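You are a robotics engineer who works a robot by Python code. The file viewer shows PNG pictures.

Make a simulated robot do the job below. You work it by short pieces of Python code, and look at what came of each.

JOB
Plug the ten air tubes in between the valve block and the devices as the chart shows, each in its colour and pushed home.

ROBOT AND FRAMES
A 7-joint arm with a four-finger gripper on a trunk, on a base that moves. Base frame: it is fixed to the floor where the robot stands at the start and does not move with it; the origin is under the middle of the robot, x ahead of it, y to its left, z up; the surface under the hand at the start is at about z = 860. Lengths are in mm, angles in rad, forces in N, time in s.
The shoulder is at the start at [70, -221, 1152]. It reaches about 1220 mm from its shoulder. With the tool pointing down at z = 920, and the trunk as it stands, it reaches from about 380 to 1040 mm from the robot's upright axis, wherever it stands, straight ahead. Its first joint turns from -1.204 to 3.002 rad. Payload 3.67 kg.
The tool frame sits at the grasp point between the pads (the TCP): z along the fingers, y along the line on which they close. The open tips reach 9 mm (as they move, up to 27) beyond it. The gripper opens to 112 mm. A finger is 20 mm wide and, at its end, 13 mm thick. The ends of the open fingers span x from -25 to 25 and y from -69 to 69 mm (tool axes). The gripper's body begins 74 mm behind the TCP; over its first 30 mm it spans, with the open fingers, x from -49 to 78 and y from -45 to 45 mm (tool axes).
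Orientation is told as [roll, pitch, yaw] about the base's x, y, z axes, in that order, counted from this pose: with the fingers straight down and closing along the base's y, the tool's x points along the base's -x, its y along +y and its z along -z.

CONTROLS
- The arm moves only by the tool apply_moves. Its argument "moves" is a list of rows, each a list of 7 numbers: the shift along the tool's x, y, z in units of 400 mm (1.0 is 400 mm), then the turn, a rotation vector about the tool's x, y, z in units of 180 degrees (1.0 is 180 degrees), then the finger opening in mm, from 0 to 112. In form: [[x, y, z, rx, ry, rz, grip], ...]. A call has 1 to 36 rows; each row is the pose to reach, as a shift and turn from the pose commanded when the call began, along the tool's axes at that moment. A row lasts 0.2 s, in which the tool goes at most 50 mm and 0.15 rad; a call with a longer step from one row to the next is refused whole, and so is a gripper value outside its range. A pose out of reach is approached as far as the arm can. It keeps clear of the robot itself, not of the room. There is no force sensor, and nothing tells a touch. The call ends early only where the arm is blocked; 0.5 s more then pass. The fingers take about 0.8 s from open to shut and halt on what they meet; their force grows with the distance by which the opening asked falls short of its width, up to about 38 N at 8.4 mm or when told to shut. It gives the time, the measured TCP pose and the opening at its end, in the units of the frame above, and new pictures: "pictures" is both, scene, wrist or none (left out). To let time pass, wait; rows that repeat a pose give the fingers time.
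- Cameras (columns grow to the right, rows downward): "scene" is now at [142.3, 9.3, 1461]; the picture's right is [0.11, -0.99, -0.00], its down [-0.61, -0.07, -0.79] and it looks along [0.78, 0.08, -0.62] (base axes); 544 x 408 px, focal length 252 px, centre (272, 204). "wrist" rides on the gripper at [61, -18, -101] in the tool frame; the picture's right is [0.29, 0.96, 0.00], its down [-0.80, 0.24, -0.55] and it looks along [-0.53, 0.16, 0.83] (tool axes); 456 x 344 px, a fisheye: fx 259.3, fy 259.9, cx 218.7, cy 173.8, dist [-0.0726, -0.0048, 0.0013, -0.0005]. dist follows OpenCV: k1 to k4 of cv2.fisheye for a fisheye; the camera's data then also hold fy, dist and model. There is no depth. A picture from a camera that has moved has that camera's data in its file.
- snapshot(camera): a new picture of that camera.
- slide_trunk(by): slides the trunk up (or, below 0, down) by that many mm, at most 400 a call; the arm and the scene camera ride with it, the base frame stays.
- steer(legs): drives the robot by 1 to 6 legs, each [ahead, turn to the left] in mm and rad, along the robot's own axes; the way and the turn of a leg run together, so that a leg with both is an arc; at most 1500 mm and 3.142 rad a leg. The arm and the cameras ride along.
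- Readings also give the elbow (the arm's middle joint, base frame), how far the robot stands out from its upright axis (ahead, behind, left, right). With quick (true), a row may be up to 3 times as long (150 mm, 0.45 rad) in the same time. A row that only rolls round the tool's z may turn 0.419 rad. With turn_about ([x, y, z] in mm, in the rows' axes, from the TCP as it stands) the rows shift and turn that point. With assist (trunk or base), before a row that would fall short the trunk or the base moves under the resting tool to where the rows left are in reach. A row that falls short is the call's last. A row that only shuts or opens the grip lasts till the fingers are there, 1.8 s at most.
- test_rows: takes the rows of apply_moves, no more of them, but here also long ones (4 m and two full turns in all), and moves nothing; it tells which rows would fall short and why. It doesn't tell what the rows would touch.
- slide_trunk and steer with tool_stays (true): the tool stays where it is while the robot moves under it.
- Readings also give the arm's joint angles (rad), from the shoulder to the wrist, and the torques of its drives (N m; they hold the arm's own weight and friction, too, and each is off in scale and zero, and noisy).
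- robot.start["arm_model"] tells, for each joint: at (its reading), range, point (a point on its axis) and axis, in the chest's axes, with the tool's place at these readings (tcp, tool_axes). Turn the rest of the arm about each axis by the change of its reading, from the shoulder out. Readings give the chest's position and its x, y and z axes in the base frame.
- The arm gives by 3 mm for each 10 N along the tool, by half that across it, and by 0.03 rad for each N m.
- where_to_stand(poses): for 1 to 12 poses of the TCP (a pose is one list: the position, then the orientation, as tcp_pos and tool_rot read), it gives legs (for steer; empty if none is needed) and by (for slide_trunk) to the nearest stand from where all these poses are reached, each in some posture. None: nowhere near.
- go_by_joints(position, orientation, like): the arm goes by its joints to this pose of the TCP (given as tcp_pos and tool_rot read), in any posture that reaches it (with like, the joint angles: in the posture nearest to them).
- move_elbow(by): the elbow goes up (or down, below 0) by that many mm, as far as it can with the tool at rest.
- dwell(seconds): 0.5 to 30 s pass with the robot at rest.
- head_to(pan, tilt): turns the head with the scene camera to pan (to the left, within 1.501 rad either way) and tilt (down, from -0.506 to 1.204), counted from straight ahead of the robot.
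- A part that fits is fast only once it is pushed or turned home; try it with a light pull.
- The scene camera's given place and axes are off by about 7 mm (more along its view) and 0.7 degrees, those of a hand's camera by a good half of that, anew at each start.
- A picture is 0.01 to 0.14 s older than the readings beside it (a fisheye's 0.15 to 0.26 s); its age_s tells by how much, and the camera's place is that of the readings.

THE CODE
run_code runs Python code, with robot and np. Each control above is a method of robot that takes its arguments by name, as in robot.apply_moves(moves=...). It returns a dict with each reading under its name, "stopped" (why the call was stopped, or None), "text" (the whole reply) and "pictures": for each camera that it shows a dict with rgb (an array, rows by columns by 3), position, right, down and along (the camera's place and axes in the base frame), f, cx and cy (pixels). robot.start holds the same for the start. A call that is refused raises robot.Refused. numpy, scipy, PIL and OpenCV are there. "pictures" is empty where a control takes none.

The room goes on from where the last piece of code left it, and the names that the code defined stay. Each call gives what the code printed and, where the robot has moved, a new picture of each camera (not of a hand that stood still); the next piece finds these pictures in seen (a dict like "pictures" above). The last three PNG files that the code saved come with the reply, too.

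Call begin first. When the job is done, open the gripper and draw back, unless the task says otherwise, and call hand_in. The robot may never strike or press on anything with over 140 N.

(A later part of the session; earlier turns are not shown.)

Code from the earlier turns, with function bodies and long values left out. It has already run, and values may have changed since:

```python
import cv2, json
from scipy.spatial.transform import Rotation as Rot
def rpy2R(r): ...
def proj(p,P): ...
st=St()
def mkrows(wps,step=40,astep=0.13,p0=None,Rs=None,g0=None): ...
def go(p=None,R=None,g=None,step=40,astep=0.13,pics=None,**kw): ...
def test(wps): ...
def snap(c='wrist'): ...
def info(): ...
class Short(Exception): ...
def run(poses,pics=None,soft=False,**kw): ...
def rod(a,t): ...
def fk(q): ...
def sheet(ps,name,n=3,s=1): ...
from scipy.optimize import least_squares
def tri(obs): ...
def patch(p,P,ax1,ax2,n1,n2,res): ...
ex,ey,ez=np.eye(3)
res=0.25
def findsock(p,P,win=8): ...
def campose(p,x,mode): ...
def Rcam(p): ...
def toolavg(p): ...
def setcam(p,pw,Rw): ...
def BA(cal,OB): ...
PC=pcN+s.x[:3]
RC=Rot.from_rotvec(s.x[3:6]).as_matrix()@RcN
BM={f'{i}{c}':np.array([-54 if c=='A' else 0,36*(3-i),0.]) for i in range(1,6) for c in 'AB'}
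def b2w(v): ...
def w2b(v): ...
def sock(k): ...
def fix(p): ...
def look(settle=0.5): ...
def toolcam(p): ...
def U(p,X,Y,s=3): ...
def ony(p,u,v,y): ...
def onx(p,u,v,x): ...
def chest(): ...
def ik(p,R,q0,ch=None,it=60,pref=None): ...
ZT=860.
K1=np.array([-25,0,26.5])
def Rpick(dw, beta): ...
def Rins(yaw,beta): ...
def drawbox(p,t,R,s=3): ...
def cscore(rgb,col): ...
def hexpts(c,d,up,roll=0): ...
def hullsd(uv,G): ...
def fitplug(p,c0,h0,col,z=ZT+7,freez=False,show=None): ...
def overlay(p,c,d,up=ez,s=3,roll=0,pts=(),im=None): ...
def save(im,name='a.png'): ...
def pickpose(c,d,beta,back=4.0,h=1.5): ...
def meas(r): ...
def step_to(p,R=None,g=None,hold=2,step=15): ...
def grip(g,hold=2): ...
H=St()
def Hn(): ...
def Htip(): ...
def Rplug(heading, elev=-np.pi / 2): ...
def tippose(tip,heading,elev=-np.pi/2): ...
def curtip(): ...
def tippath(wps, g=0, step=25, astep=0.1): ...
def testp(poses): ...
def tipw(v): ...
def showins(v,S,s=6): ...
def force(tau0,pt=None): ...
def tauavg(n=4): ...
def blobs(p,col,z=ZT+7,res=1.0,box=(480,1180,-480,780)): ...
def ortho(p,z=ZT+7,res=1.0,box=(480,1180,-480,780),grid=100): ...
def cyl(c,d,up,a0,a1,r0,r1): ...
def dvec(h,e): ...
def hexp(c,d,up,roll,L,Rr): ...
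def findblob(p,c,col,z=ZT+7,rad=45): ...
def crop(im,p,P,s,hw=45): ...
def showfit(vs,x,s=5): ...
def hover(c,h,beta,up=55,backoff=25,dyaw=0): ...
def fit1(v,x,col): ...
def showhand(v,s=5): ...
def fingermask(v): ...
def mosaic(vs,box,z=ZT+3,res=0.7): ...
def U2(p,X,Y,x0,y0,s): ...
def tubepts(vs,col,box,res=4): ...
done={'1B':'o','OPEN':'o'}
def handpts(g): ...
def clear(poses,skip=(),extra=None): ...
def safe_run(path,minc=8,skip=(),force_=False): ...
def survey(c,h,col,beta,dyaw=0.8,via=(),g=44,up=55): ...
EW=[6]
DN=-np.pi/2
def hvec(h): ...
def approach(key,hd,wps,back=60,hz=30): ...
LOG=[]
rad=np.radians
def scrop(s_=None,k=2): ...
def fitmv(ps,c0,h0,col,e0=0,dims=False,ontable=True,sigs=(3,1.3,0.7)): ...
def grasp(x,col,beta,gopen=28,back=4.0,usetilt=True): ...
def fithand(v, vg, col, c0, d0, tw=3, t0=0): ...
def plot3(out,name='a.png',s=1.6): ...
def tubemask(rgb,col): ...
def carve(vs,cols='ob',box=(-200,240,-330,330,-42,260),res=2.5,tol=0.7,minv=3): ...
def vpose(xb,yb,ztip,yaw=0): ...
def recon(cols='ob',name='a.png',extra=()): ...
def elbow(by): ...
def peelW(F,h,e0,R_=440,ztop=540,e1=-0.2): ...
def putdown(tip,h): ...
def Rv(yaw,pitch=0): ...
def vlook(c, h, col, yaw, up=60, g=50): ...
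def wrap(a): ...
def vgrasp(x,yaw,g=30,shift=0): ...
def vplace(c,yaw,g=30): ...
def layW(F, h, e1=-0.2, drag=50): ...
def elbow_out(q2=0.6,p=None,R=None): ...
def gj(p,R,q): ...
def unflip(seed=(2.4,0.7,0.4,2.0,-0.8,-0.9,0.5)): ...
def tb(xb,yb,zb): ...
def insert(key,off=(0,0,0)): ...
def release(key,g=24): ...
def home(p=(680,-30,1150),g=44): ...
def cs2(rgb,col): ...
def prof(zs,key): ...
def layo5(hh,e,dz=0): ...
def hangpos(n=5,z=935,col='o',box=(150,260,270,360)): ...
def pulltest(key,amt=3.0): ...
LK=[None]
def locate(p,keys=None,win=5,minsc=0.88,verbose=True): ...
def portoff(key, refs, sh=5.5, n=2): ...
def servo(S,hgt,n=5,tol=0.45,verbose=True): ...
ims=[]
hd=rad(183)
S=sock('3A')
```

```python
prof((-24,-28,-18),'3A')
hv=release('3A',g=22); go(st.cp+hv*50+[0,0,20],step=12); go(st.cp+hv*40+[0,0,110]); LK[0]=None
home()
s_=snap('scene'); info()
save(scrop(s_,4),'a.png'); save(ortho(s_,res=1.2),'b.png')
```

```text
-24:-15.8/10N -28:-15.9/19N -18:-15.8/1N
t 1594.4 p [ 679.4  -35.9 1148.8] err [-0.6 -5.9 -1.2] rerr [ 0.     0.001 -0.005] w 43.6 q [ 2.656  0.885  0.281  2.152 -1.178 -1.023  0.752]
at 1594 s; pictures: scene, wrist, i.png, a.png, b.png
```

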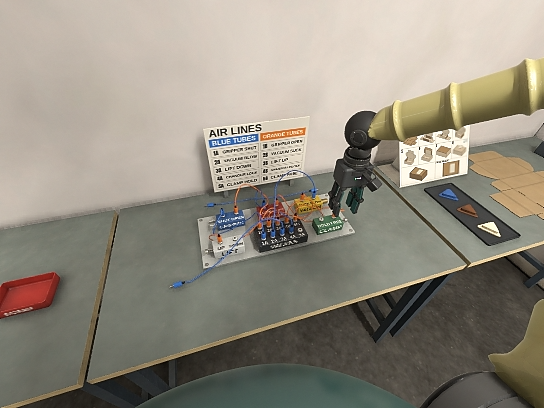

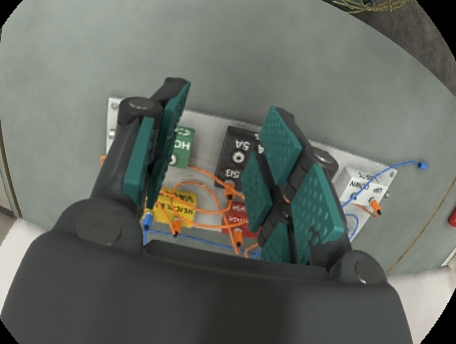

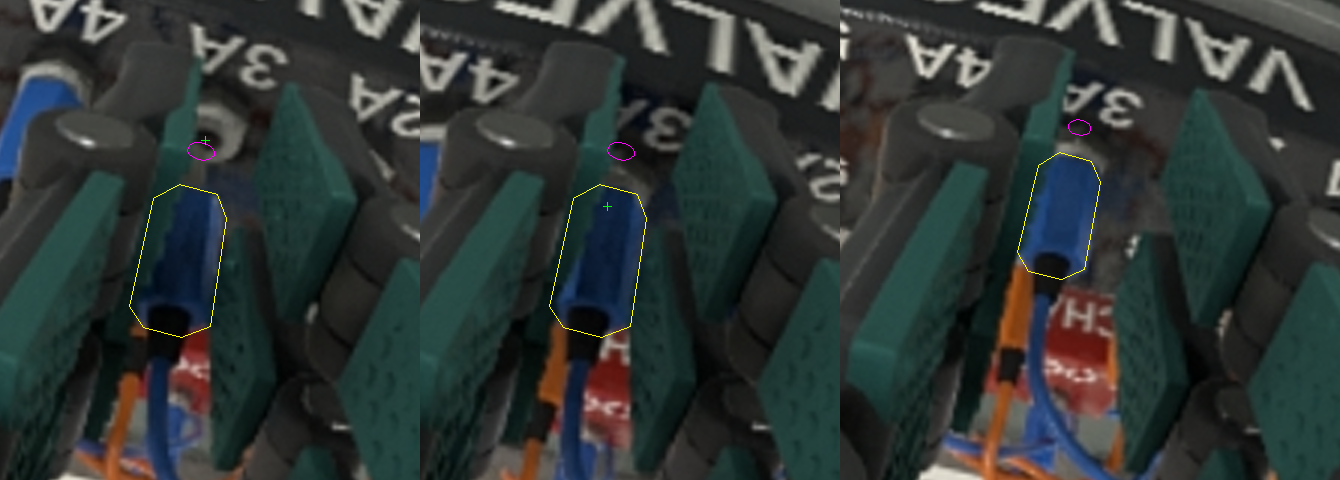

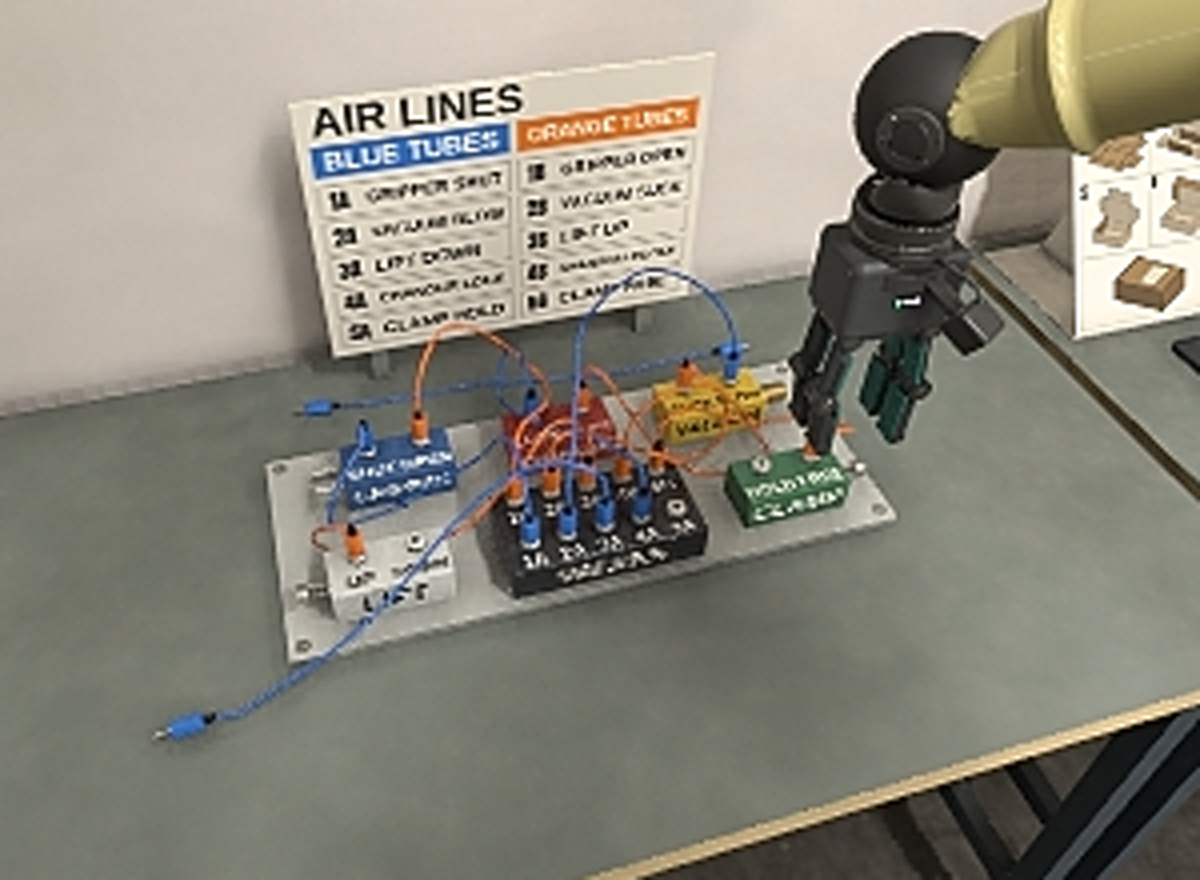

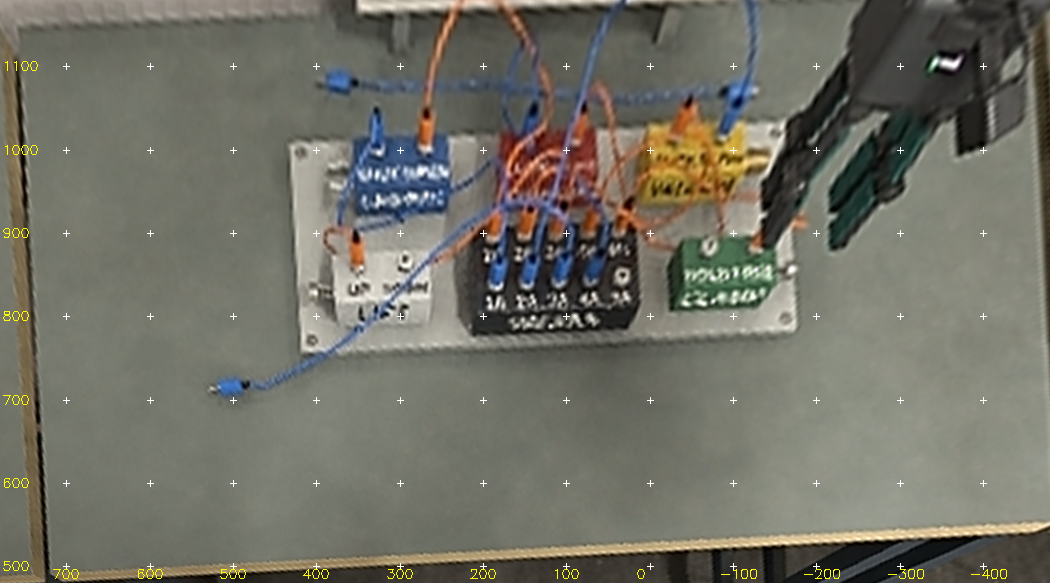

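```python
beta=rad(28)
elbow(120)
x=survey((708,490),rad(100),'b',beta,dyaw=-0.6,via=[((660,350,1170),Rv(0,0))])
info(); print(st.r['elbow'])
```

```text
elbow [379.1, -147.7, 1730.8] None [ 2.724  0.499 -0.012  2.152 -0.771 -0.67   0.44 ]
blob [705.698 487.906 867.   ]
fit [705.238 486.934 867.043   1.711   0.     -0.05 ] 0.088
grasp clearance {'table': 1.5, 'plate': 17.3, 'lift': 26.3, 'pUP': 37.0} every row is in reach
t 1605.4 p [707.5 443.1 949.6] err [ 3.3 -2.6 -1.4] rerr [-0.     0.002 -0.001] w 43.6 q [ 1.545  0.571  1.028  1.878 -0.162 -0.262  1.381]
[616.0, -149.3, 1299.2]
at 1605 s; pictures: scene, wrist, a.png
```

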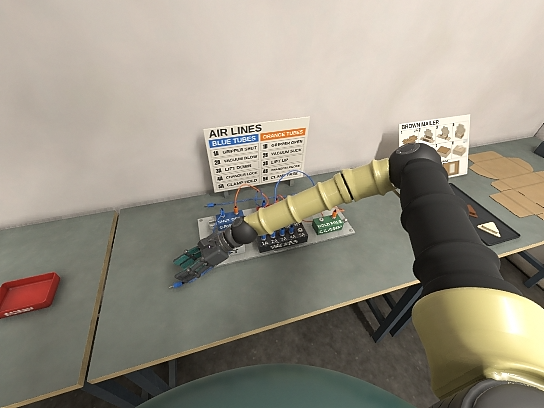

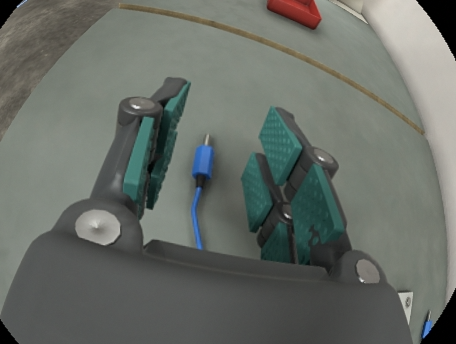

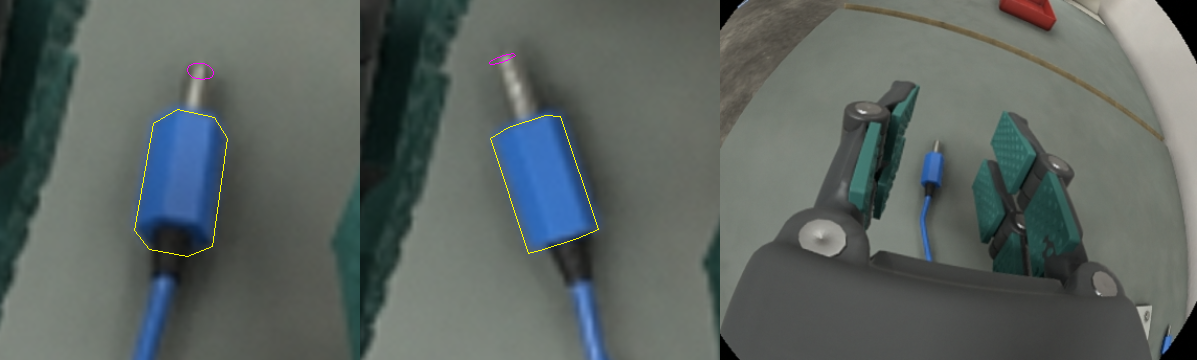

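```python
def fit1(v,x,col):
    x,e=fitmv([v],x[:3],x[3],col,e0=x[4],sigs=(2.1,1.3,0.7)); zr=ZT+7.0+abs(x[4])*13
    if x[2]-zr>0.5 and EW[0]>100:
        d=x[:3]-v['position']; print('fit height',x[2].round(1),'put back on the table'); x=x.copy(); x[:3]=v['position']+d*(zr+0.3-v['position'][2])/d[2]
    return x,e
v=grasp(x,'b',beta,gopen=28,back=4.0,usetilt=True); info(); print(H.c,H.d,np.degrees(H.h), st.r['elbow'])
def cmpgr(idx):
    ims=[]
    for i in idx:
        v0,vg,xx=LOG[i]
        c=vg['rgb'][112:200,180:240]; c=cv2.resize(c,None,fx=6,fy=6,interpolation=cv2.INTER_CUBIC).copy()
        c=np.clip((c/255.)**0.6*255,0,255).astype(np.uint8)
        for yy in range(0,528,60): cv2.line(c,(0,yy),(360,yy),(255,255,255),1)
        ims.append(c)
    save(np.hstack(ims),'a.png')
cmpgr([-6,-4,-2,-1])
```

```text
clearance {'plate': 17.4, 'lift': 26.4, 'pUP': 37.0}
fit [706.088 487.074 867.056   1.714   0.001  -0.037] 0.143 off [ 3.576 -2.44   0.143]
fit [705.099 487.245 867.098   1.709   0.001  -0.03 ] 0.135 err [-0.141 -0.781  0.232] free tilt 0.046 F [ 0.1 -1.  -0.1]
in hand [-18.018  -0.771  28.468] [ 0.469 -0.004  0.883]
width 16.1
t 1610.8 p [708.  470.1 923. ] err [ 2.  -2.5  1.1] rerr [0.001 0.004 0.   ] w 16.1 q [ 1.497  0.506  1.038  1.81  -0.147 -0.284  1.34 ]
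[-18.018  -0.3    28.468] [0.469 0.    0.883] 97.90126658373067 [626.9, -120.2, 1275.3]
at 1611 s; pictures: scene, wrist, g.png, a.png
```

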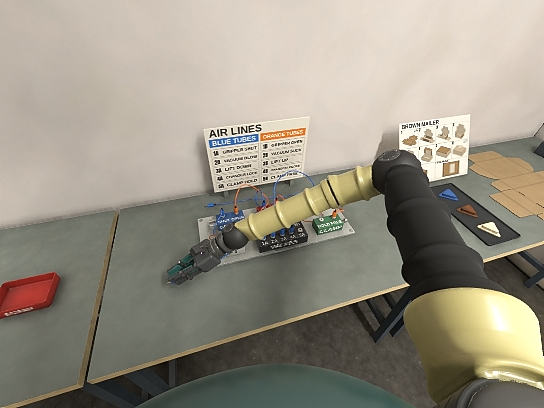

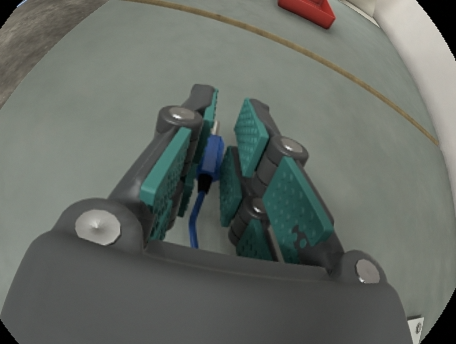

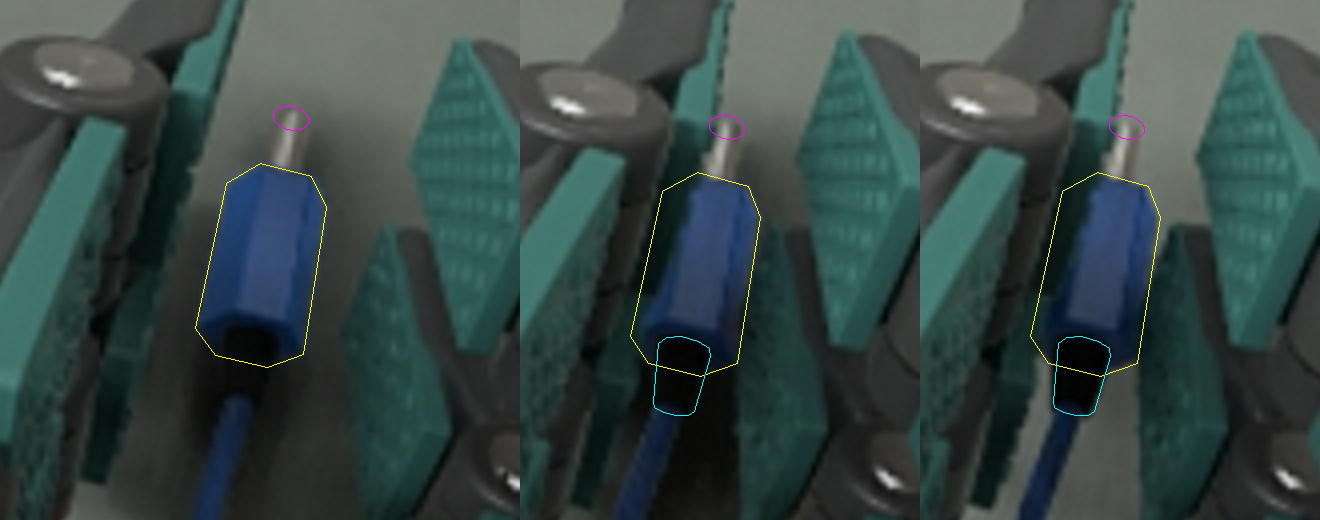

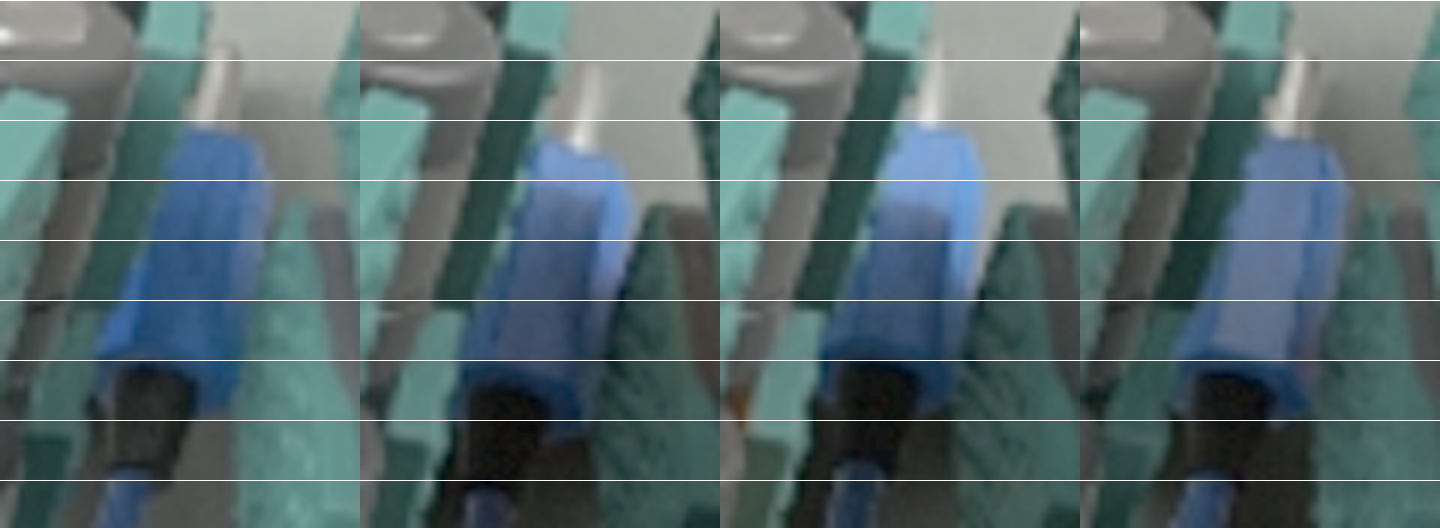

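```python
H.c=np.array([-18.15,-0.3,28.1])
def bootwp(b,hh,e):
    d=hvec(hh)*np.cos(e)+ez*np.sin(e); return (np.array(b,float)+d*51,hh,e)
h=H.h
W=[(curtip(),h,0),bootwp((708,468,980),h,-0.2),bootwp((712,462,1070),h,-0.45),bootwp((745,400,1200),rad(102),-0.8),bootwp((830,405,1200),rad(108),-1.1),bootwp((902,387,1200),rad(112),-1.4),bootwp((925,455,1060),rad(118),DN),bootwp((912,465,990),rad(120),DN)]
pa=tippath(W,step=18); print(testp(pa),clear(pa))
safe_run(pa)
v=look(); s_=snap('scene'); info()
save(np.hstack([cv2.resize(s_['rgb'][110:330,90:390],None,fx=3,fy=3,interpolation=cv2.INTER_CUBIC),cv2.resize(v['rgb'],(875,660))]),'a.png')
```

```text
every row is in reach {}
t 1622.5 p [900.6 489.7 980.7] err [ 2.9 -0.7 -3.6] rerr [-0.004 -0.    -0.006] w 16.1 q [ 1.911 -0.265  0.667  1.244 -1.203 -1.166  2.337]
at 1622 s; pictures: scene, wrist, a.png
```

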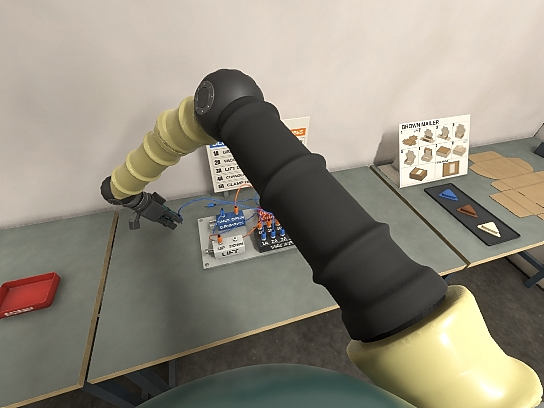

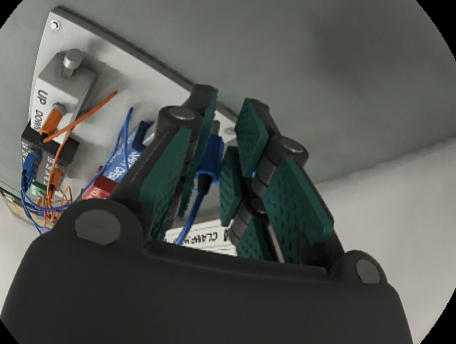

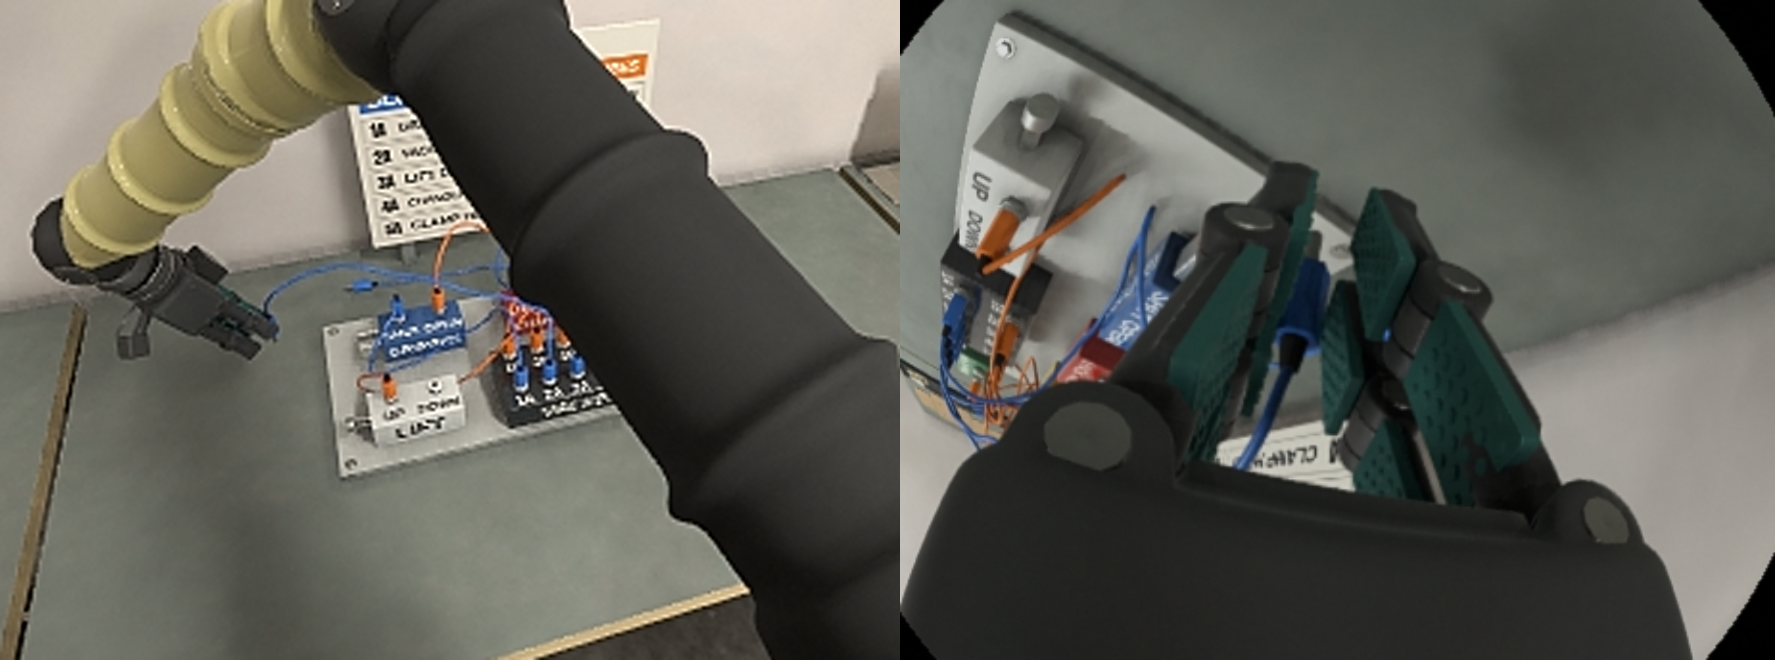

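```python
hd=rad(180); S=sock('DOWN')
for hh in (160,170,180,195): print(hh, clear([(*tippose(S-[0,0,16.3],rad(hh)),24)],('DOWN',)))
LK[0]=['5A','HOLD','DOWN']
v=approach('DOWN',hd,[(curtip(),rad(120),DN),((895,410,990),rad(135),DN),((860,330,990),rad(160),DN),((825,285,975),rad(178),DN)],back=0,hz=34)
```

```text
160 {'lift': 3.9, 'pUP': 11.7, 'plate': 39.9}
170 {'lift': 3.9, 'pUP': 18.2, 'plate': 39.9}
180 {'lift': 5.2, 'pUP': 19.3, 'plate': 39.9}
195 {'lift': 4.2, 'pUP': 19.7, 'plate': 39.9}
no ports seen
t 1626.9 p [789.2 279.  975.7] err [1.4 0.1 0.3] rerr [-0.004 -0.003 -0.005] w 16.1 q [ 2.14   0.166  0.504  2.059 -2.159 -0.649  2.161]
tip-sock [ 1.626 -0.729 12.319]
home clearance {'lift': 5.3, 'pUP': 23.1, 'plate': 39.9} open {'lift': 5.2, 'pUP': 19.3, 'plate': 39.9}
at 1627 s; pictures: scene, wrist, a.png
```

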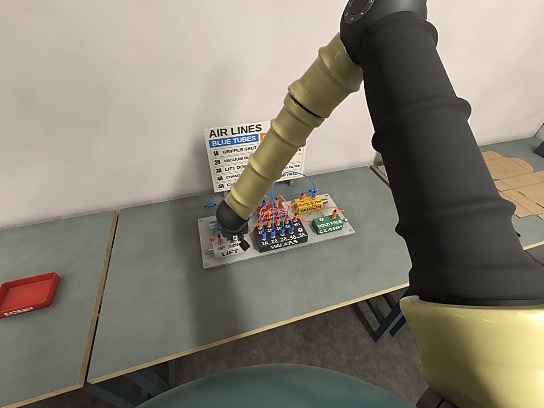

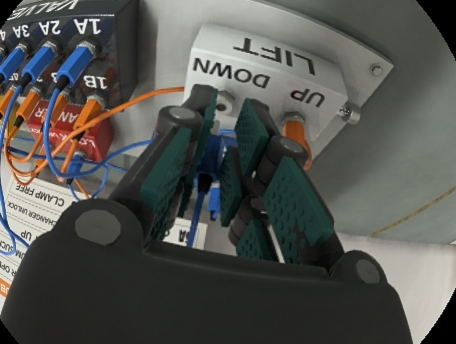

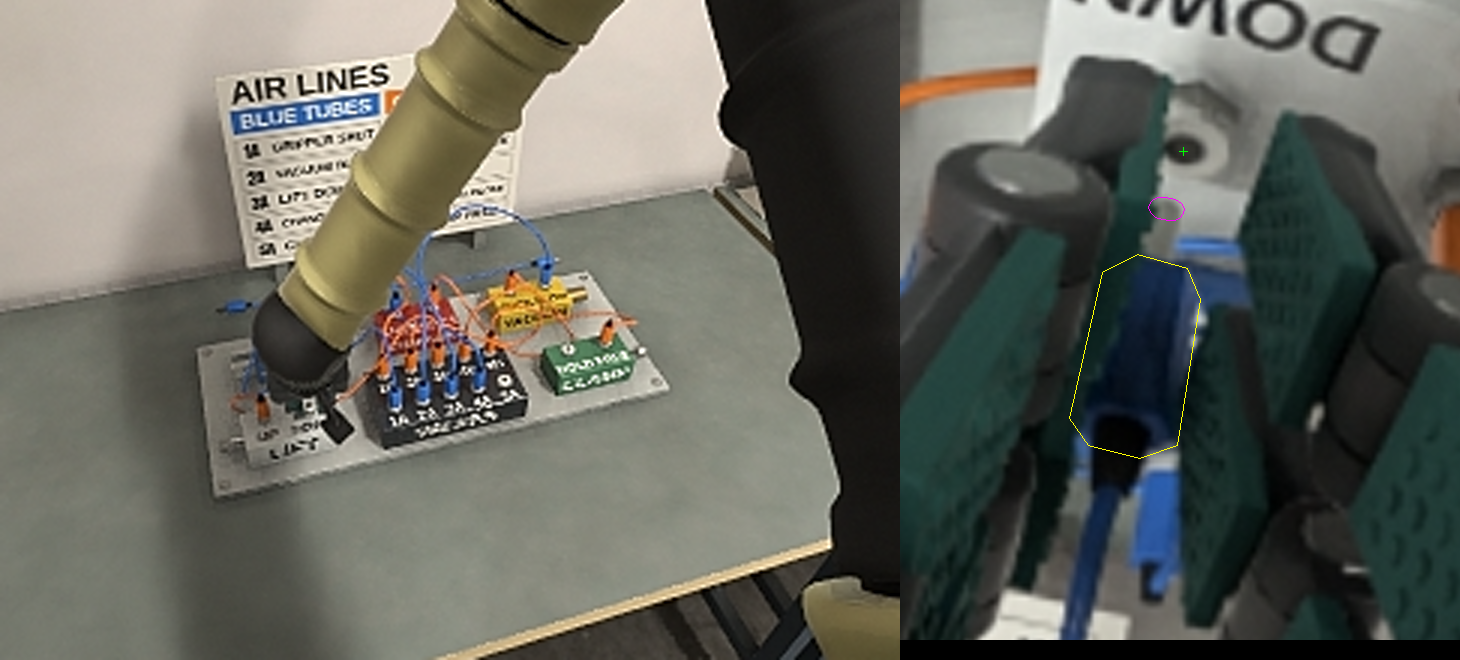

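```python
FEAT=[]; LDX=[np.zeros(6)]
def gray(im): return im.astype(np.float32).mean(2)
def addfeat(v,P,n=45):
    im,_=patch(v,P,ex,ey,n,n,res); FEAT.append((P,gray(im))); return im
def findfeat(p,P,T,win=3):
    n=T.shape[0]+2*int(win/res); im,_=patch(p,P,ex,ey,n,n,res)
    m=cv2.matchTemplate(gray(im),T,cv2.TM_CCOEFF_NORMED); j,i=np.unravel_index(m.argmax(),m.shape)
    if i in (0,m.shape[1]-1) or j in (0,m.shape[0]-1): return None,0
    di=(m[j,i-1]-m[j,i+1])/(2*(m[j,i-1]-2*m[j,i]+m[j,i+1])); dj=(m[j-1,i]-m[j+1,i])/(2*(m[j-1,i]-2*m[j,i]+m[j+1,i]))
    c=(m.shape[0]-1)/2
    return P+ex*(i+di-c)*res+ey*(j+dj-c)*res,m[j,i]
def locate(p,keys=None,win=5,minsc=0.9,verbose=True):
    ks=keys if keys is not None else (LK[0] if LK[0] is not None else [k for k in BM if k not in done]); obs=[]
    for k in ks:
        uv=proj(p,sock(k))
        if not(5<uv[0]<451 and 5<uv[1]<300): continue
        Q,sc_=findsock(p,sock(k),win)
        if sc_>minsc: obs.append((k,sock(k),proj(p,Q)))
    for i,(P,T) in enumerate(FEAT):
        uv=proj(p,P)
        if not(10<uv[0]<446 and 10<uv[1]<300): continue
        Q,sc_=findfeat(p,P,T)
        if sc_>0.88: obs.append((f'f{i}',P,proj(p,Q)))
    def mk(x):
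        R=Rot.from_rotvec(x[3:]).as_matrix()@p['R']; t=p['t']+x[:3]
        q=setcam(p,t+R@PC,R@RC); q['t']=t;q['R']=R; return q
    if not obs:
        if verbose: print('nothing seen, last correction used')
        return dict(mk(LDX[0]),n=0)
    X=np.array([o[1] for o in obs]);uv=np.array([o[2] for o in obs])
    def f(x): return np.concatenate([((proj(mk(x),X)-uv)/0.1).ravel(),x[:3]/1.0,x[3:]/0.0015])
    s=least_squares(f,np.zeros(6),loss='soft_l1',f_scale=2,x_scale=[1,1,1,.003,.003,.003])
    q=mk(s.x); q['n']=len(obs); q['dx']=s.x; LDX[0]=s.x
    if verbose: print('locate',[o[0] for o in obs],'dx',s.x[:3].round(1),s.x[3:].round(4),'px',(np.sqrt(np.mean(s.fun[:-6]**2))*0.1).round(2))
    return q
step_to(st.cp-st.cR[:,1]*3.5,hold=3)
v=look(); print(res, findsock(v,S,5)[0]-S, findsock(v,S,5)[1])
v=locate(v,keys=['DOWN']); print(tipw(v)-S)
im,_=patch(v,tb(-40,200,-10),ex,ey,400,400,res)
save(np.hstack([cv2.resize(im,(640,640)),showins(v,S,4)]),'a.png'); vD=v; print(ex,ey)
```

```text
0.25 [0.821 0.509 0.   ] 0.9615875
locate ['DOWN'] dx [-0.3 -0.4 -0.4] [-0.  0. -0.] px 0.0
[ 1.862 -5.062 12.514]
[1. 0. 0.] [0. 1. 0.]
at 1628 s; pictures: scene, wrist, a.png
```

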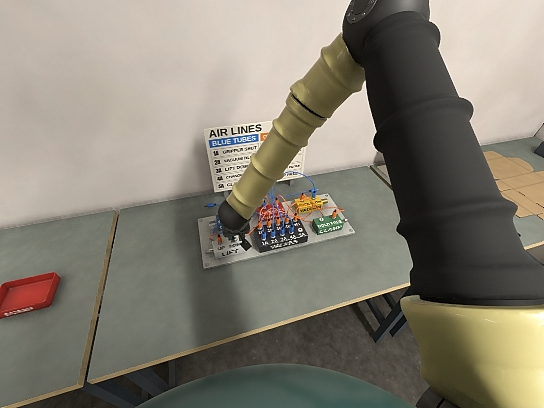

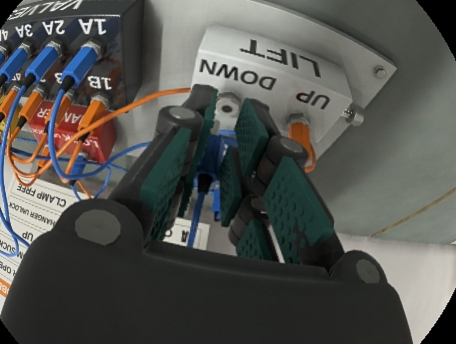

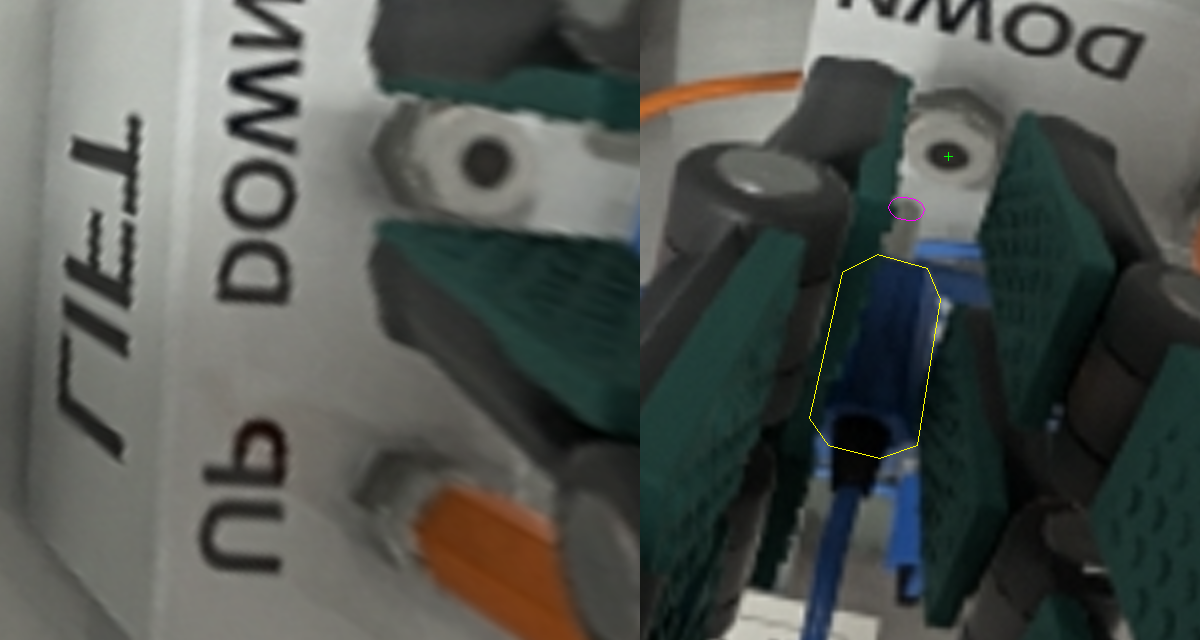

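```python
C=tb(-40,200,-10); FEAT.clear()
for dx,dy in ((-12,34.4),(-10,-7),(-9.7,-18),(-9,-33.6)): addfeat(vD,C+[dx,dy,0],61)
LK[0]=[]
v=locate(look()); print(tipw(v)-S)
ok=insert('DOWN'); info()
```

```text
locate ['f0', 'f1', 'f2', 'f3'] dx [-0.4 -0.4 -0.5] [-0.  0. -0.] px 0.01
[ 1.839 -5.055 12.503]
[ 1.8 -5.1  9. ] [ 0.6 -0.9  0.3] [ 0.5 -0.8  0.4] [-0.3 -0.8  1.1] [ 0.2 -0.1  0.8]
servo 4 [ 0.2 -0.1  0.8]
0.9/-1N -0.2/5N -4.0/-0N -7.4/1N -10.3/3N -11.3/8N -15.0/6N -15.3/12N -15.9/16N -17.5/20N -17.5/28N | tip [  0.4   0.6 -17.5] w 16.1 n 1
pull: tip [ -0.3   0.3 -17.1] F [ 2.1  3.4 -6.7]
-21.5:-17.0/6N -26.5:-17.1/15N -18.5:-17.8/3N
OK
t 1649.7 p [788.3 280.  945.4] err [ 2.4 -1.   1.3] rerr [-0.004 -0.005 -0.008] w 16.1 q [ 2.077  0.171  0.508  2.042 -2.229 -0.681  2.203]
at 1650 s; pictures: scene, wrist, i.png
```

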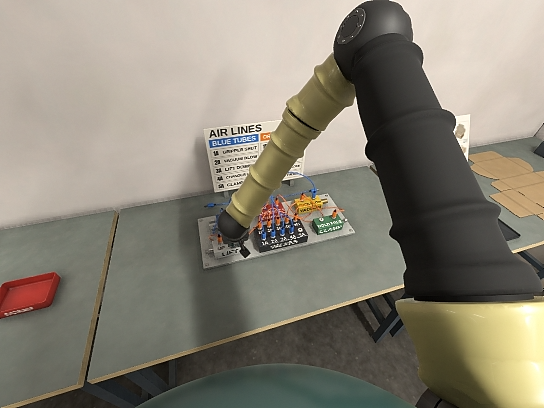

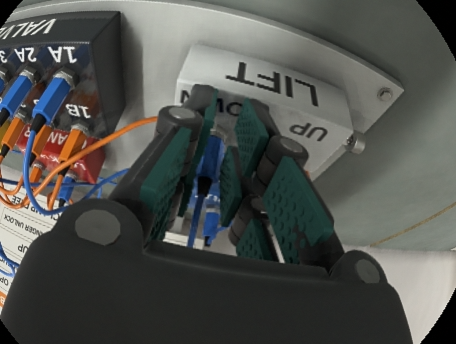

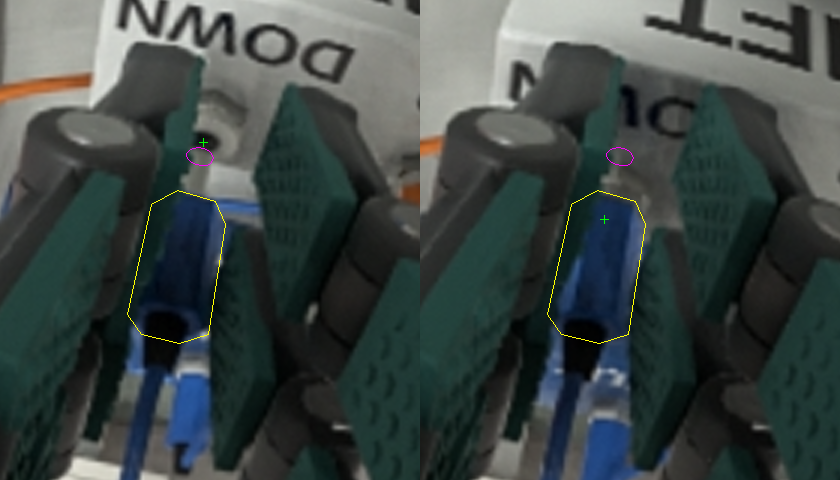

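```python
hv=release('DOWN'); go(st.cp+hv*60+[0,0,20],step=12); go(st.cp+hv*50+[0,0,110]); LK[0]=None; FEAT.clear(); LDX[0]=np.zeros(6)
home()
s_=snap('scene'); info()
save(scrop(s_,4),'a.png'); save(ortho(s_,res=1.2),'b.png')
```

```text
t 1657.3 p [ 678.3  -31.2 1151.7] err [-1.7 -1.2  1.7] rerr [ 0.001 -0.    -0.006] w 43.7 q [ 2.697  0.778  0.192  2.157 -1.087 -0.918  0.702]
at 1657 s; pictures: scene, wrist, i.png, a.png, b.png
```

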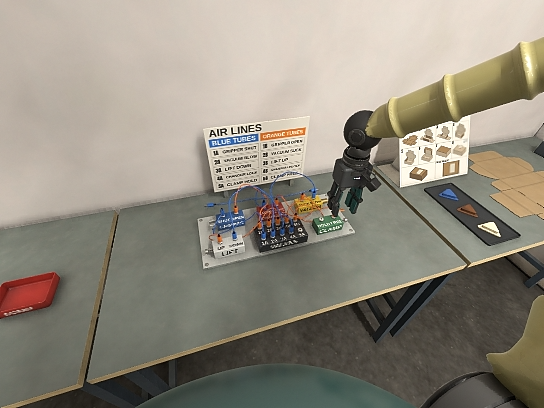

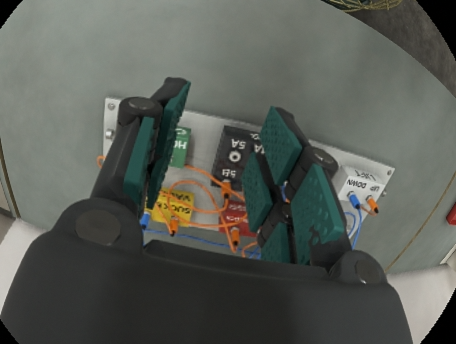

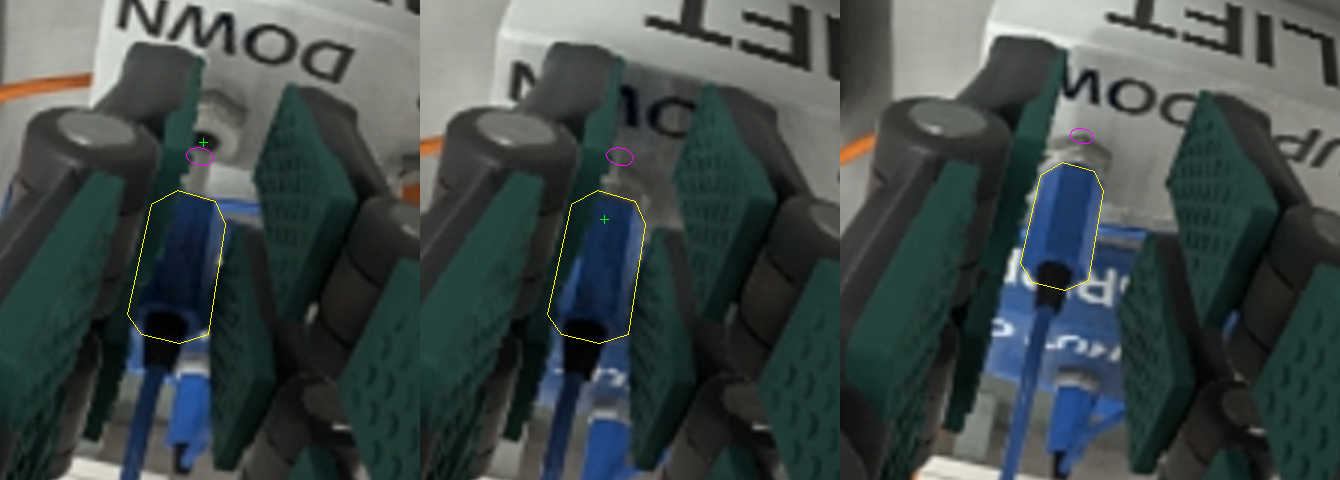

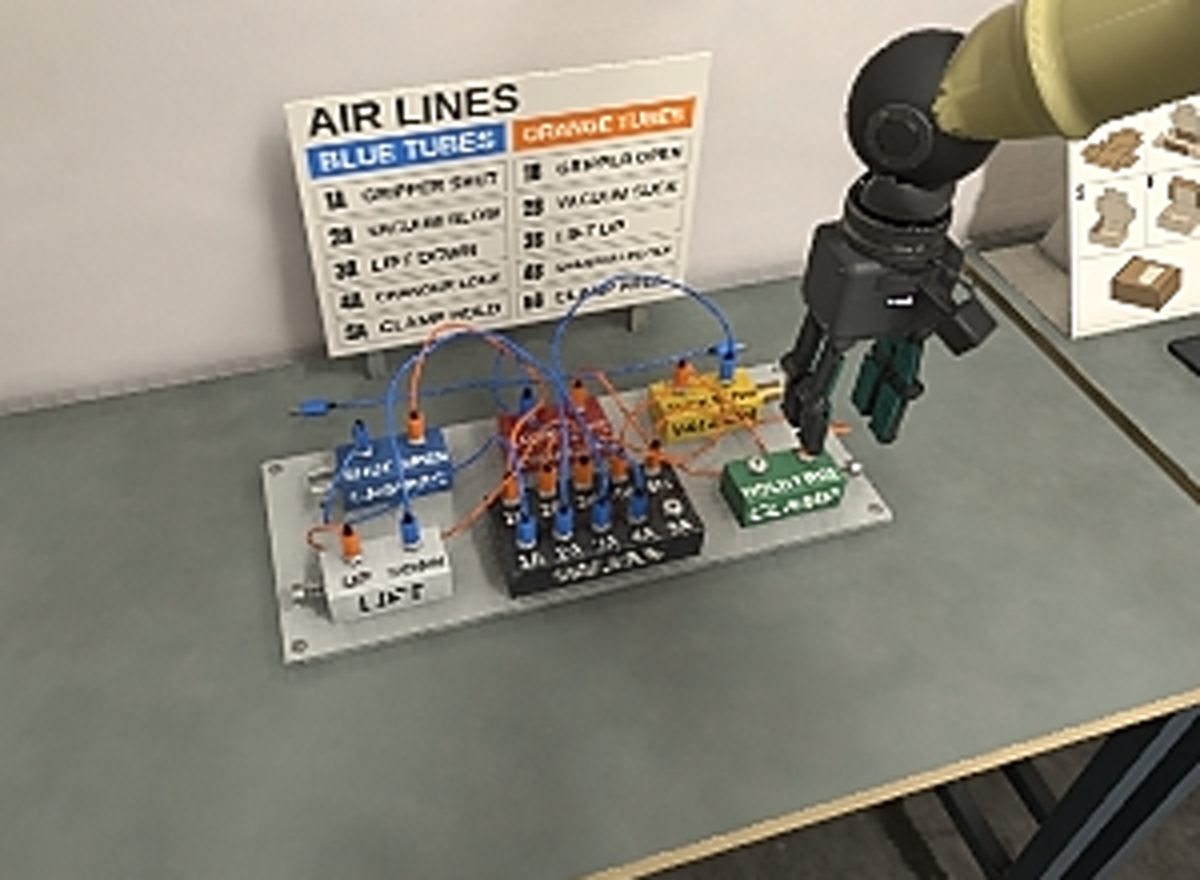

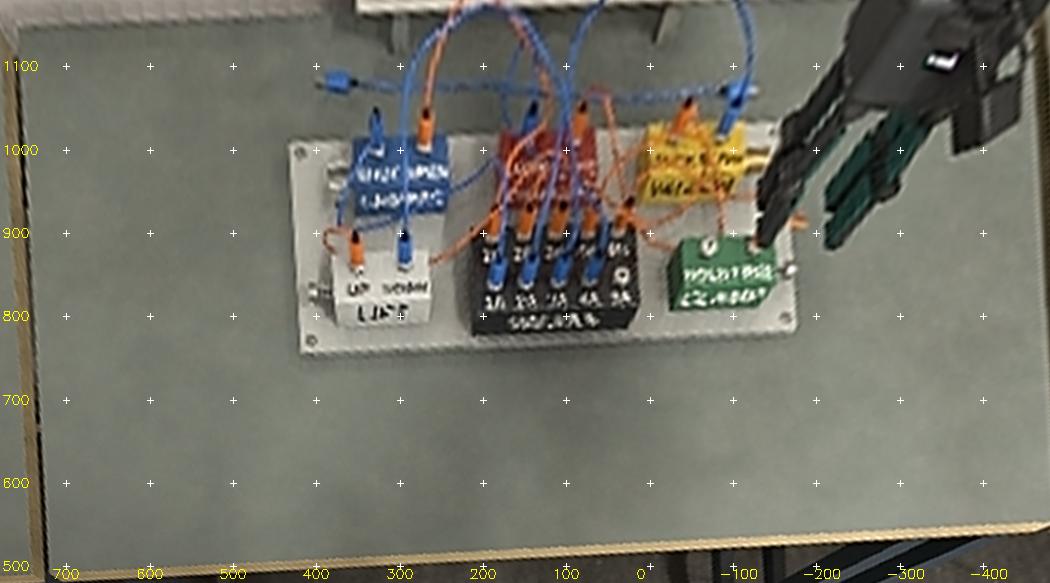

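```python
print(K1)
K2=np.array([-K1[0],0,K1[2]])
def rpick(c,h,tilt=0.38,hh=1.8):
    # hand leans out over the plug's tip; the camera-side finger pair takes the hex
    R=rpy2R([0,-tilt,h+np.pi]); k=np.array([c[0],c[1],ZT+hh])+hvec(h)*8; return k-R@K2,R
c=np.array([1058,-115,867.]); p,R=rpick(c,rad(-90))
print(p,R[:,2],R[:,0],clear([(p,R,30)]),clear([(p+[0,0,70],R,50)]))
print(testp(mkrows([((850,-250,1200),R,44),(p+[0,-30,120],R,44),(p+[0,0,50],R,44),(p,R,30)])))
```

```text
[-25.    0.   26.5]
[1058.    -109.613  895.683] [ 0.     0.371 -0.929] [-0.    -0.929 -0.371] {'table': 1.8, 'plate': 5.2, 'chart': 21.0, 'feet': 26.0} {'chart': 12.0}
every row is in reach
at 1657 s; pictures: scene, wrist
```

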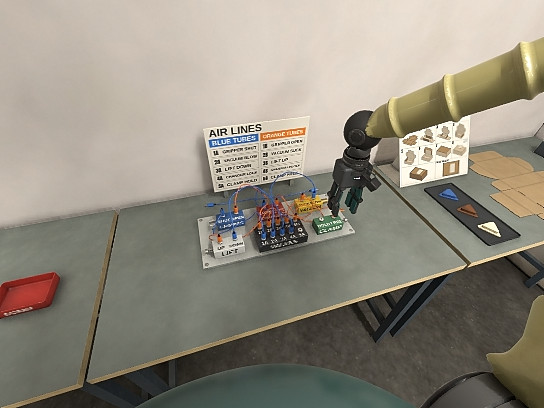

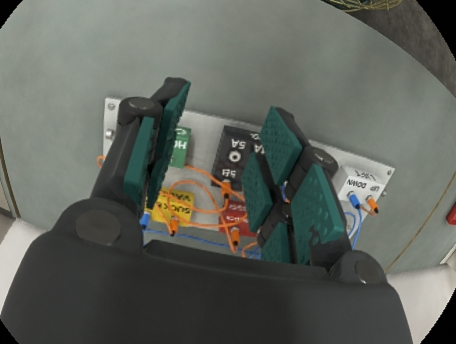

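```python
ph=p+[-4,-22,62]
safe_run(mkrows([((850,-260,1200),R,40),(ph+[0,-40,90],R,40),(ph,R,40)],step=25))
v=look(); c1=findblob(v,c,'b',rad=30); print(c1); info()
EW[0]=300; x,e=fitmv([v],c1,rad(-90),'b'); print(x[:6],e)
save(np.hstack([cv2.resize(showfit([v],x,4),(688,688)),cv2.resize(v['rgb'],(912,688))]),'a.png')
p,R=rpick(x[:3],x[3]); print(clear([(p,R,26)]),st.r['elbow'])
```

```text
[1066.114 -123.803  867.   ]
t 1664.9 p [1053.1 -134.2  960.1] err [-0.9 -2.6  2.4] rerr [-0.005 -0.001 -0.006] w 39.8 q [ 1.655  0.607  0.777  0.728 -0.524 -1.201 -1.756]
[1066.22  -126.219  866.963   -1.589   -0.      -0.018] 0.0789367203057767
{'table': 1.8, 'plate': 14.7, 'chart': 22.3, 'feet': 37.5} [602.7, -173.1, 1339.1]
at 1665 s; pictures: scene, wrist, a.png
```

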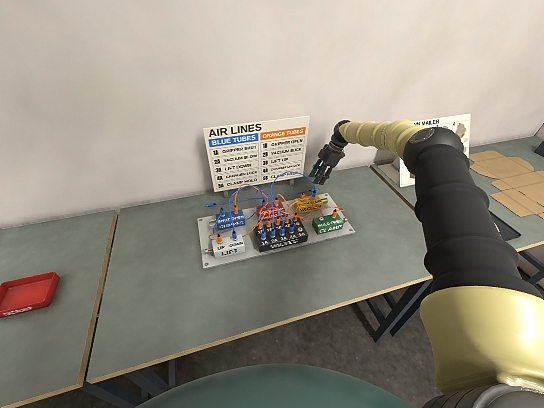

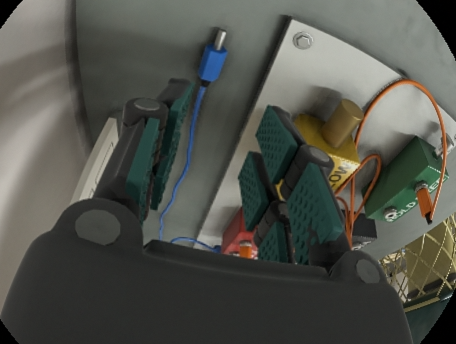

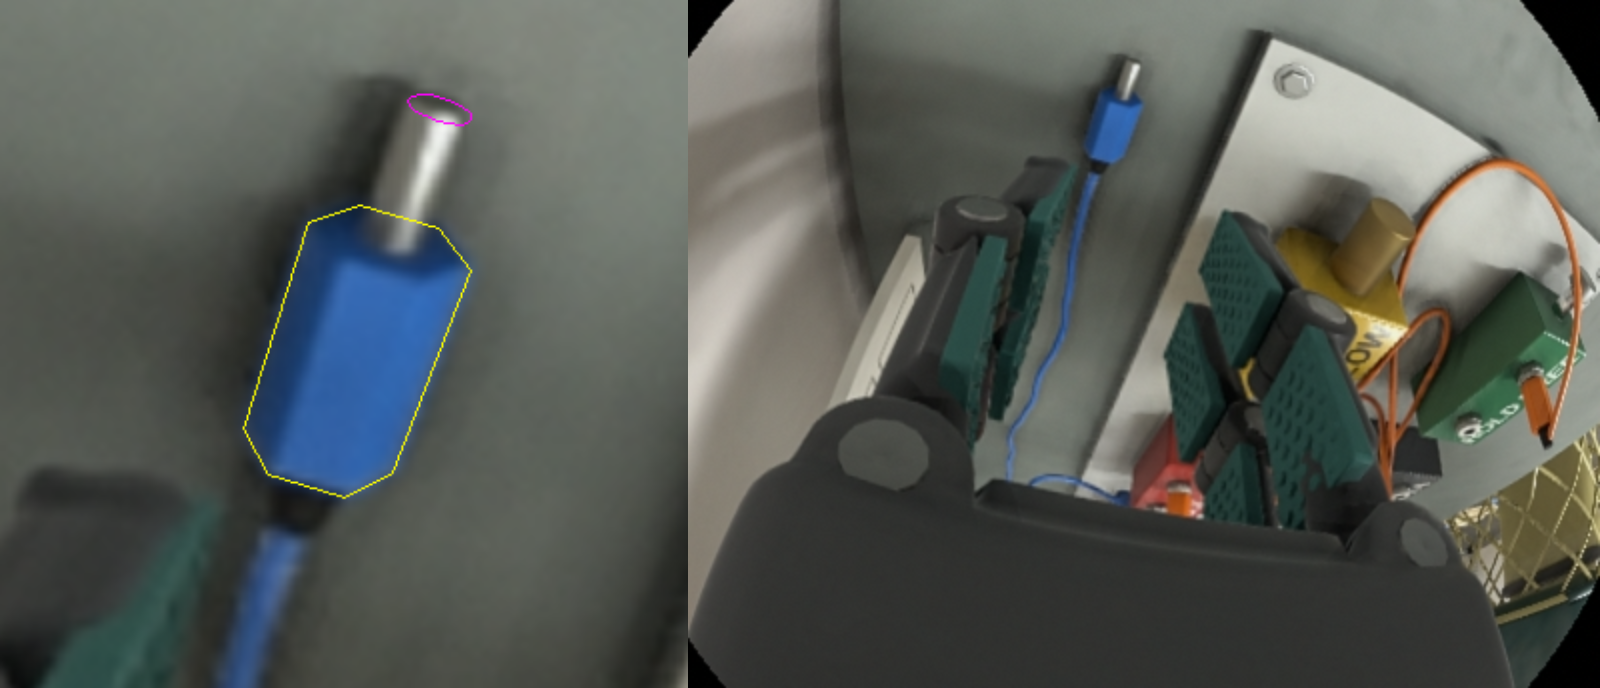

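```python
safe_run(mkrows([(p+[0,-3,30],R,28)],step=15))
v=step_to(p+[0,0,11],R,hold=3); off=v['t']-st.cp; print('off',off)
v=step_to(p+[0,0,3]-off*0.85,R,hold=3)
for i in range(3):
    er=v['t']-p
    if abs(er[2])<0.8 and np.linalg.norm(er[:2])<1.5: break
    v=step_to(st.cp-er*0.8,R,hold=3)
print('err',v['t']-p); im0=v['rgb'].copy()
Gc=v['R'].T@(x[:3]-v['t']); GR=R.copy(); Gz=v['t'][2]; Gh=x[3]; print('plug in hand',Gc)
vg=grip(0); print('width',st.w)
v=step_to(st.cp+[0,-15,25]); info()
save(cv2.resize(np.hstack([im0[20:220,130:310],vg['rgb'][20:220,130:310],v['rgb'][20:220,130:310]]),None,fx=3,fy=3,interpolation=cv2.INTER_CUBIC),'g.png')
```

```text
off [-0.571 -3.564  2.051]
err [ 0.612  0.621 -0.049]
plug in hand [16.171  0.529 24.431]
width 16.1
t 1671.2 p [1067.  -135.7  921. ] err [ 1.  -2.9  1.5] rerr [ 0.     0.003 -0.003] w 16.1 q [ 1.555  0.543  0.792  0.564 -0.475 -1.234 -1.803]
at 1671 s; pictures: scene, wrist, g.png
```

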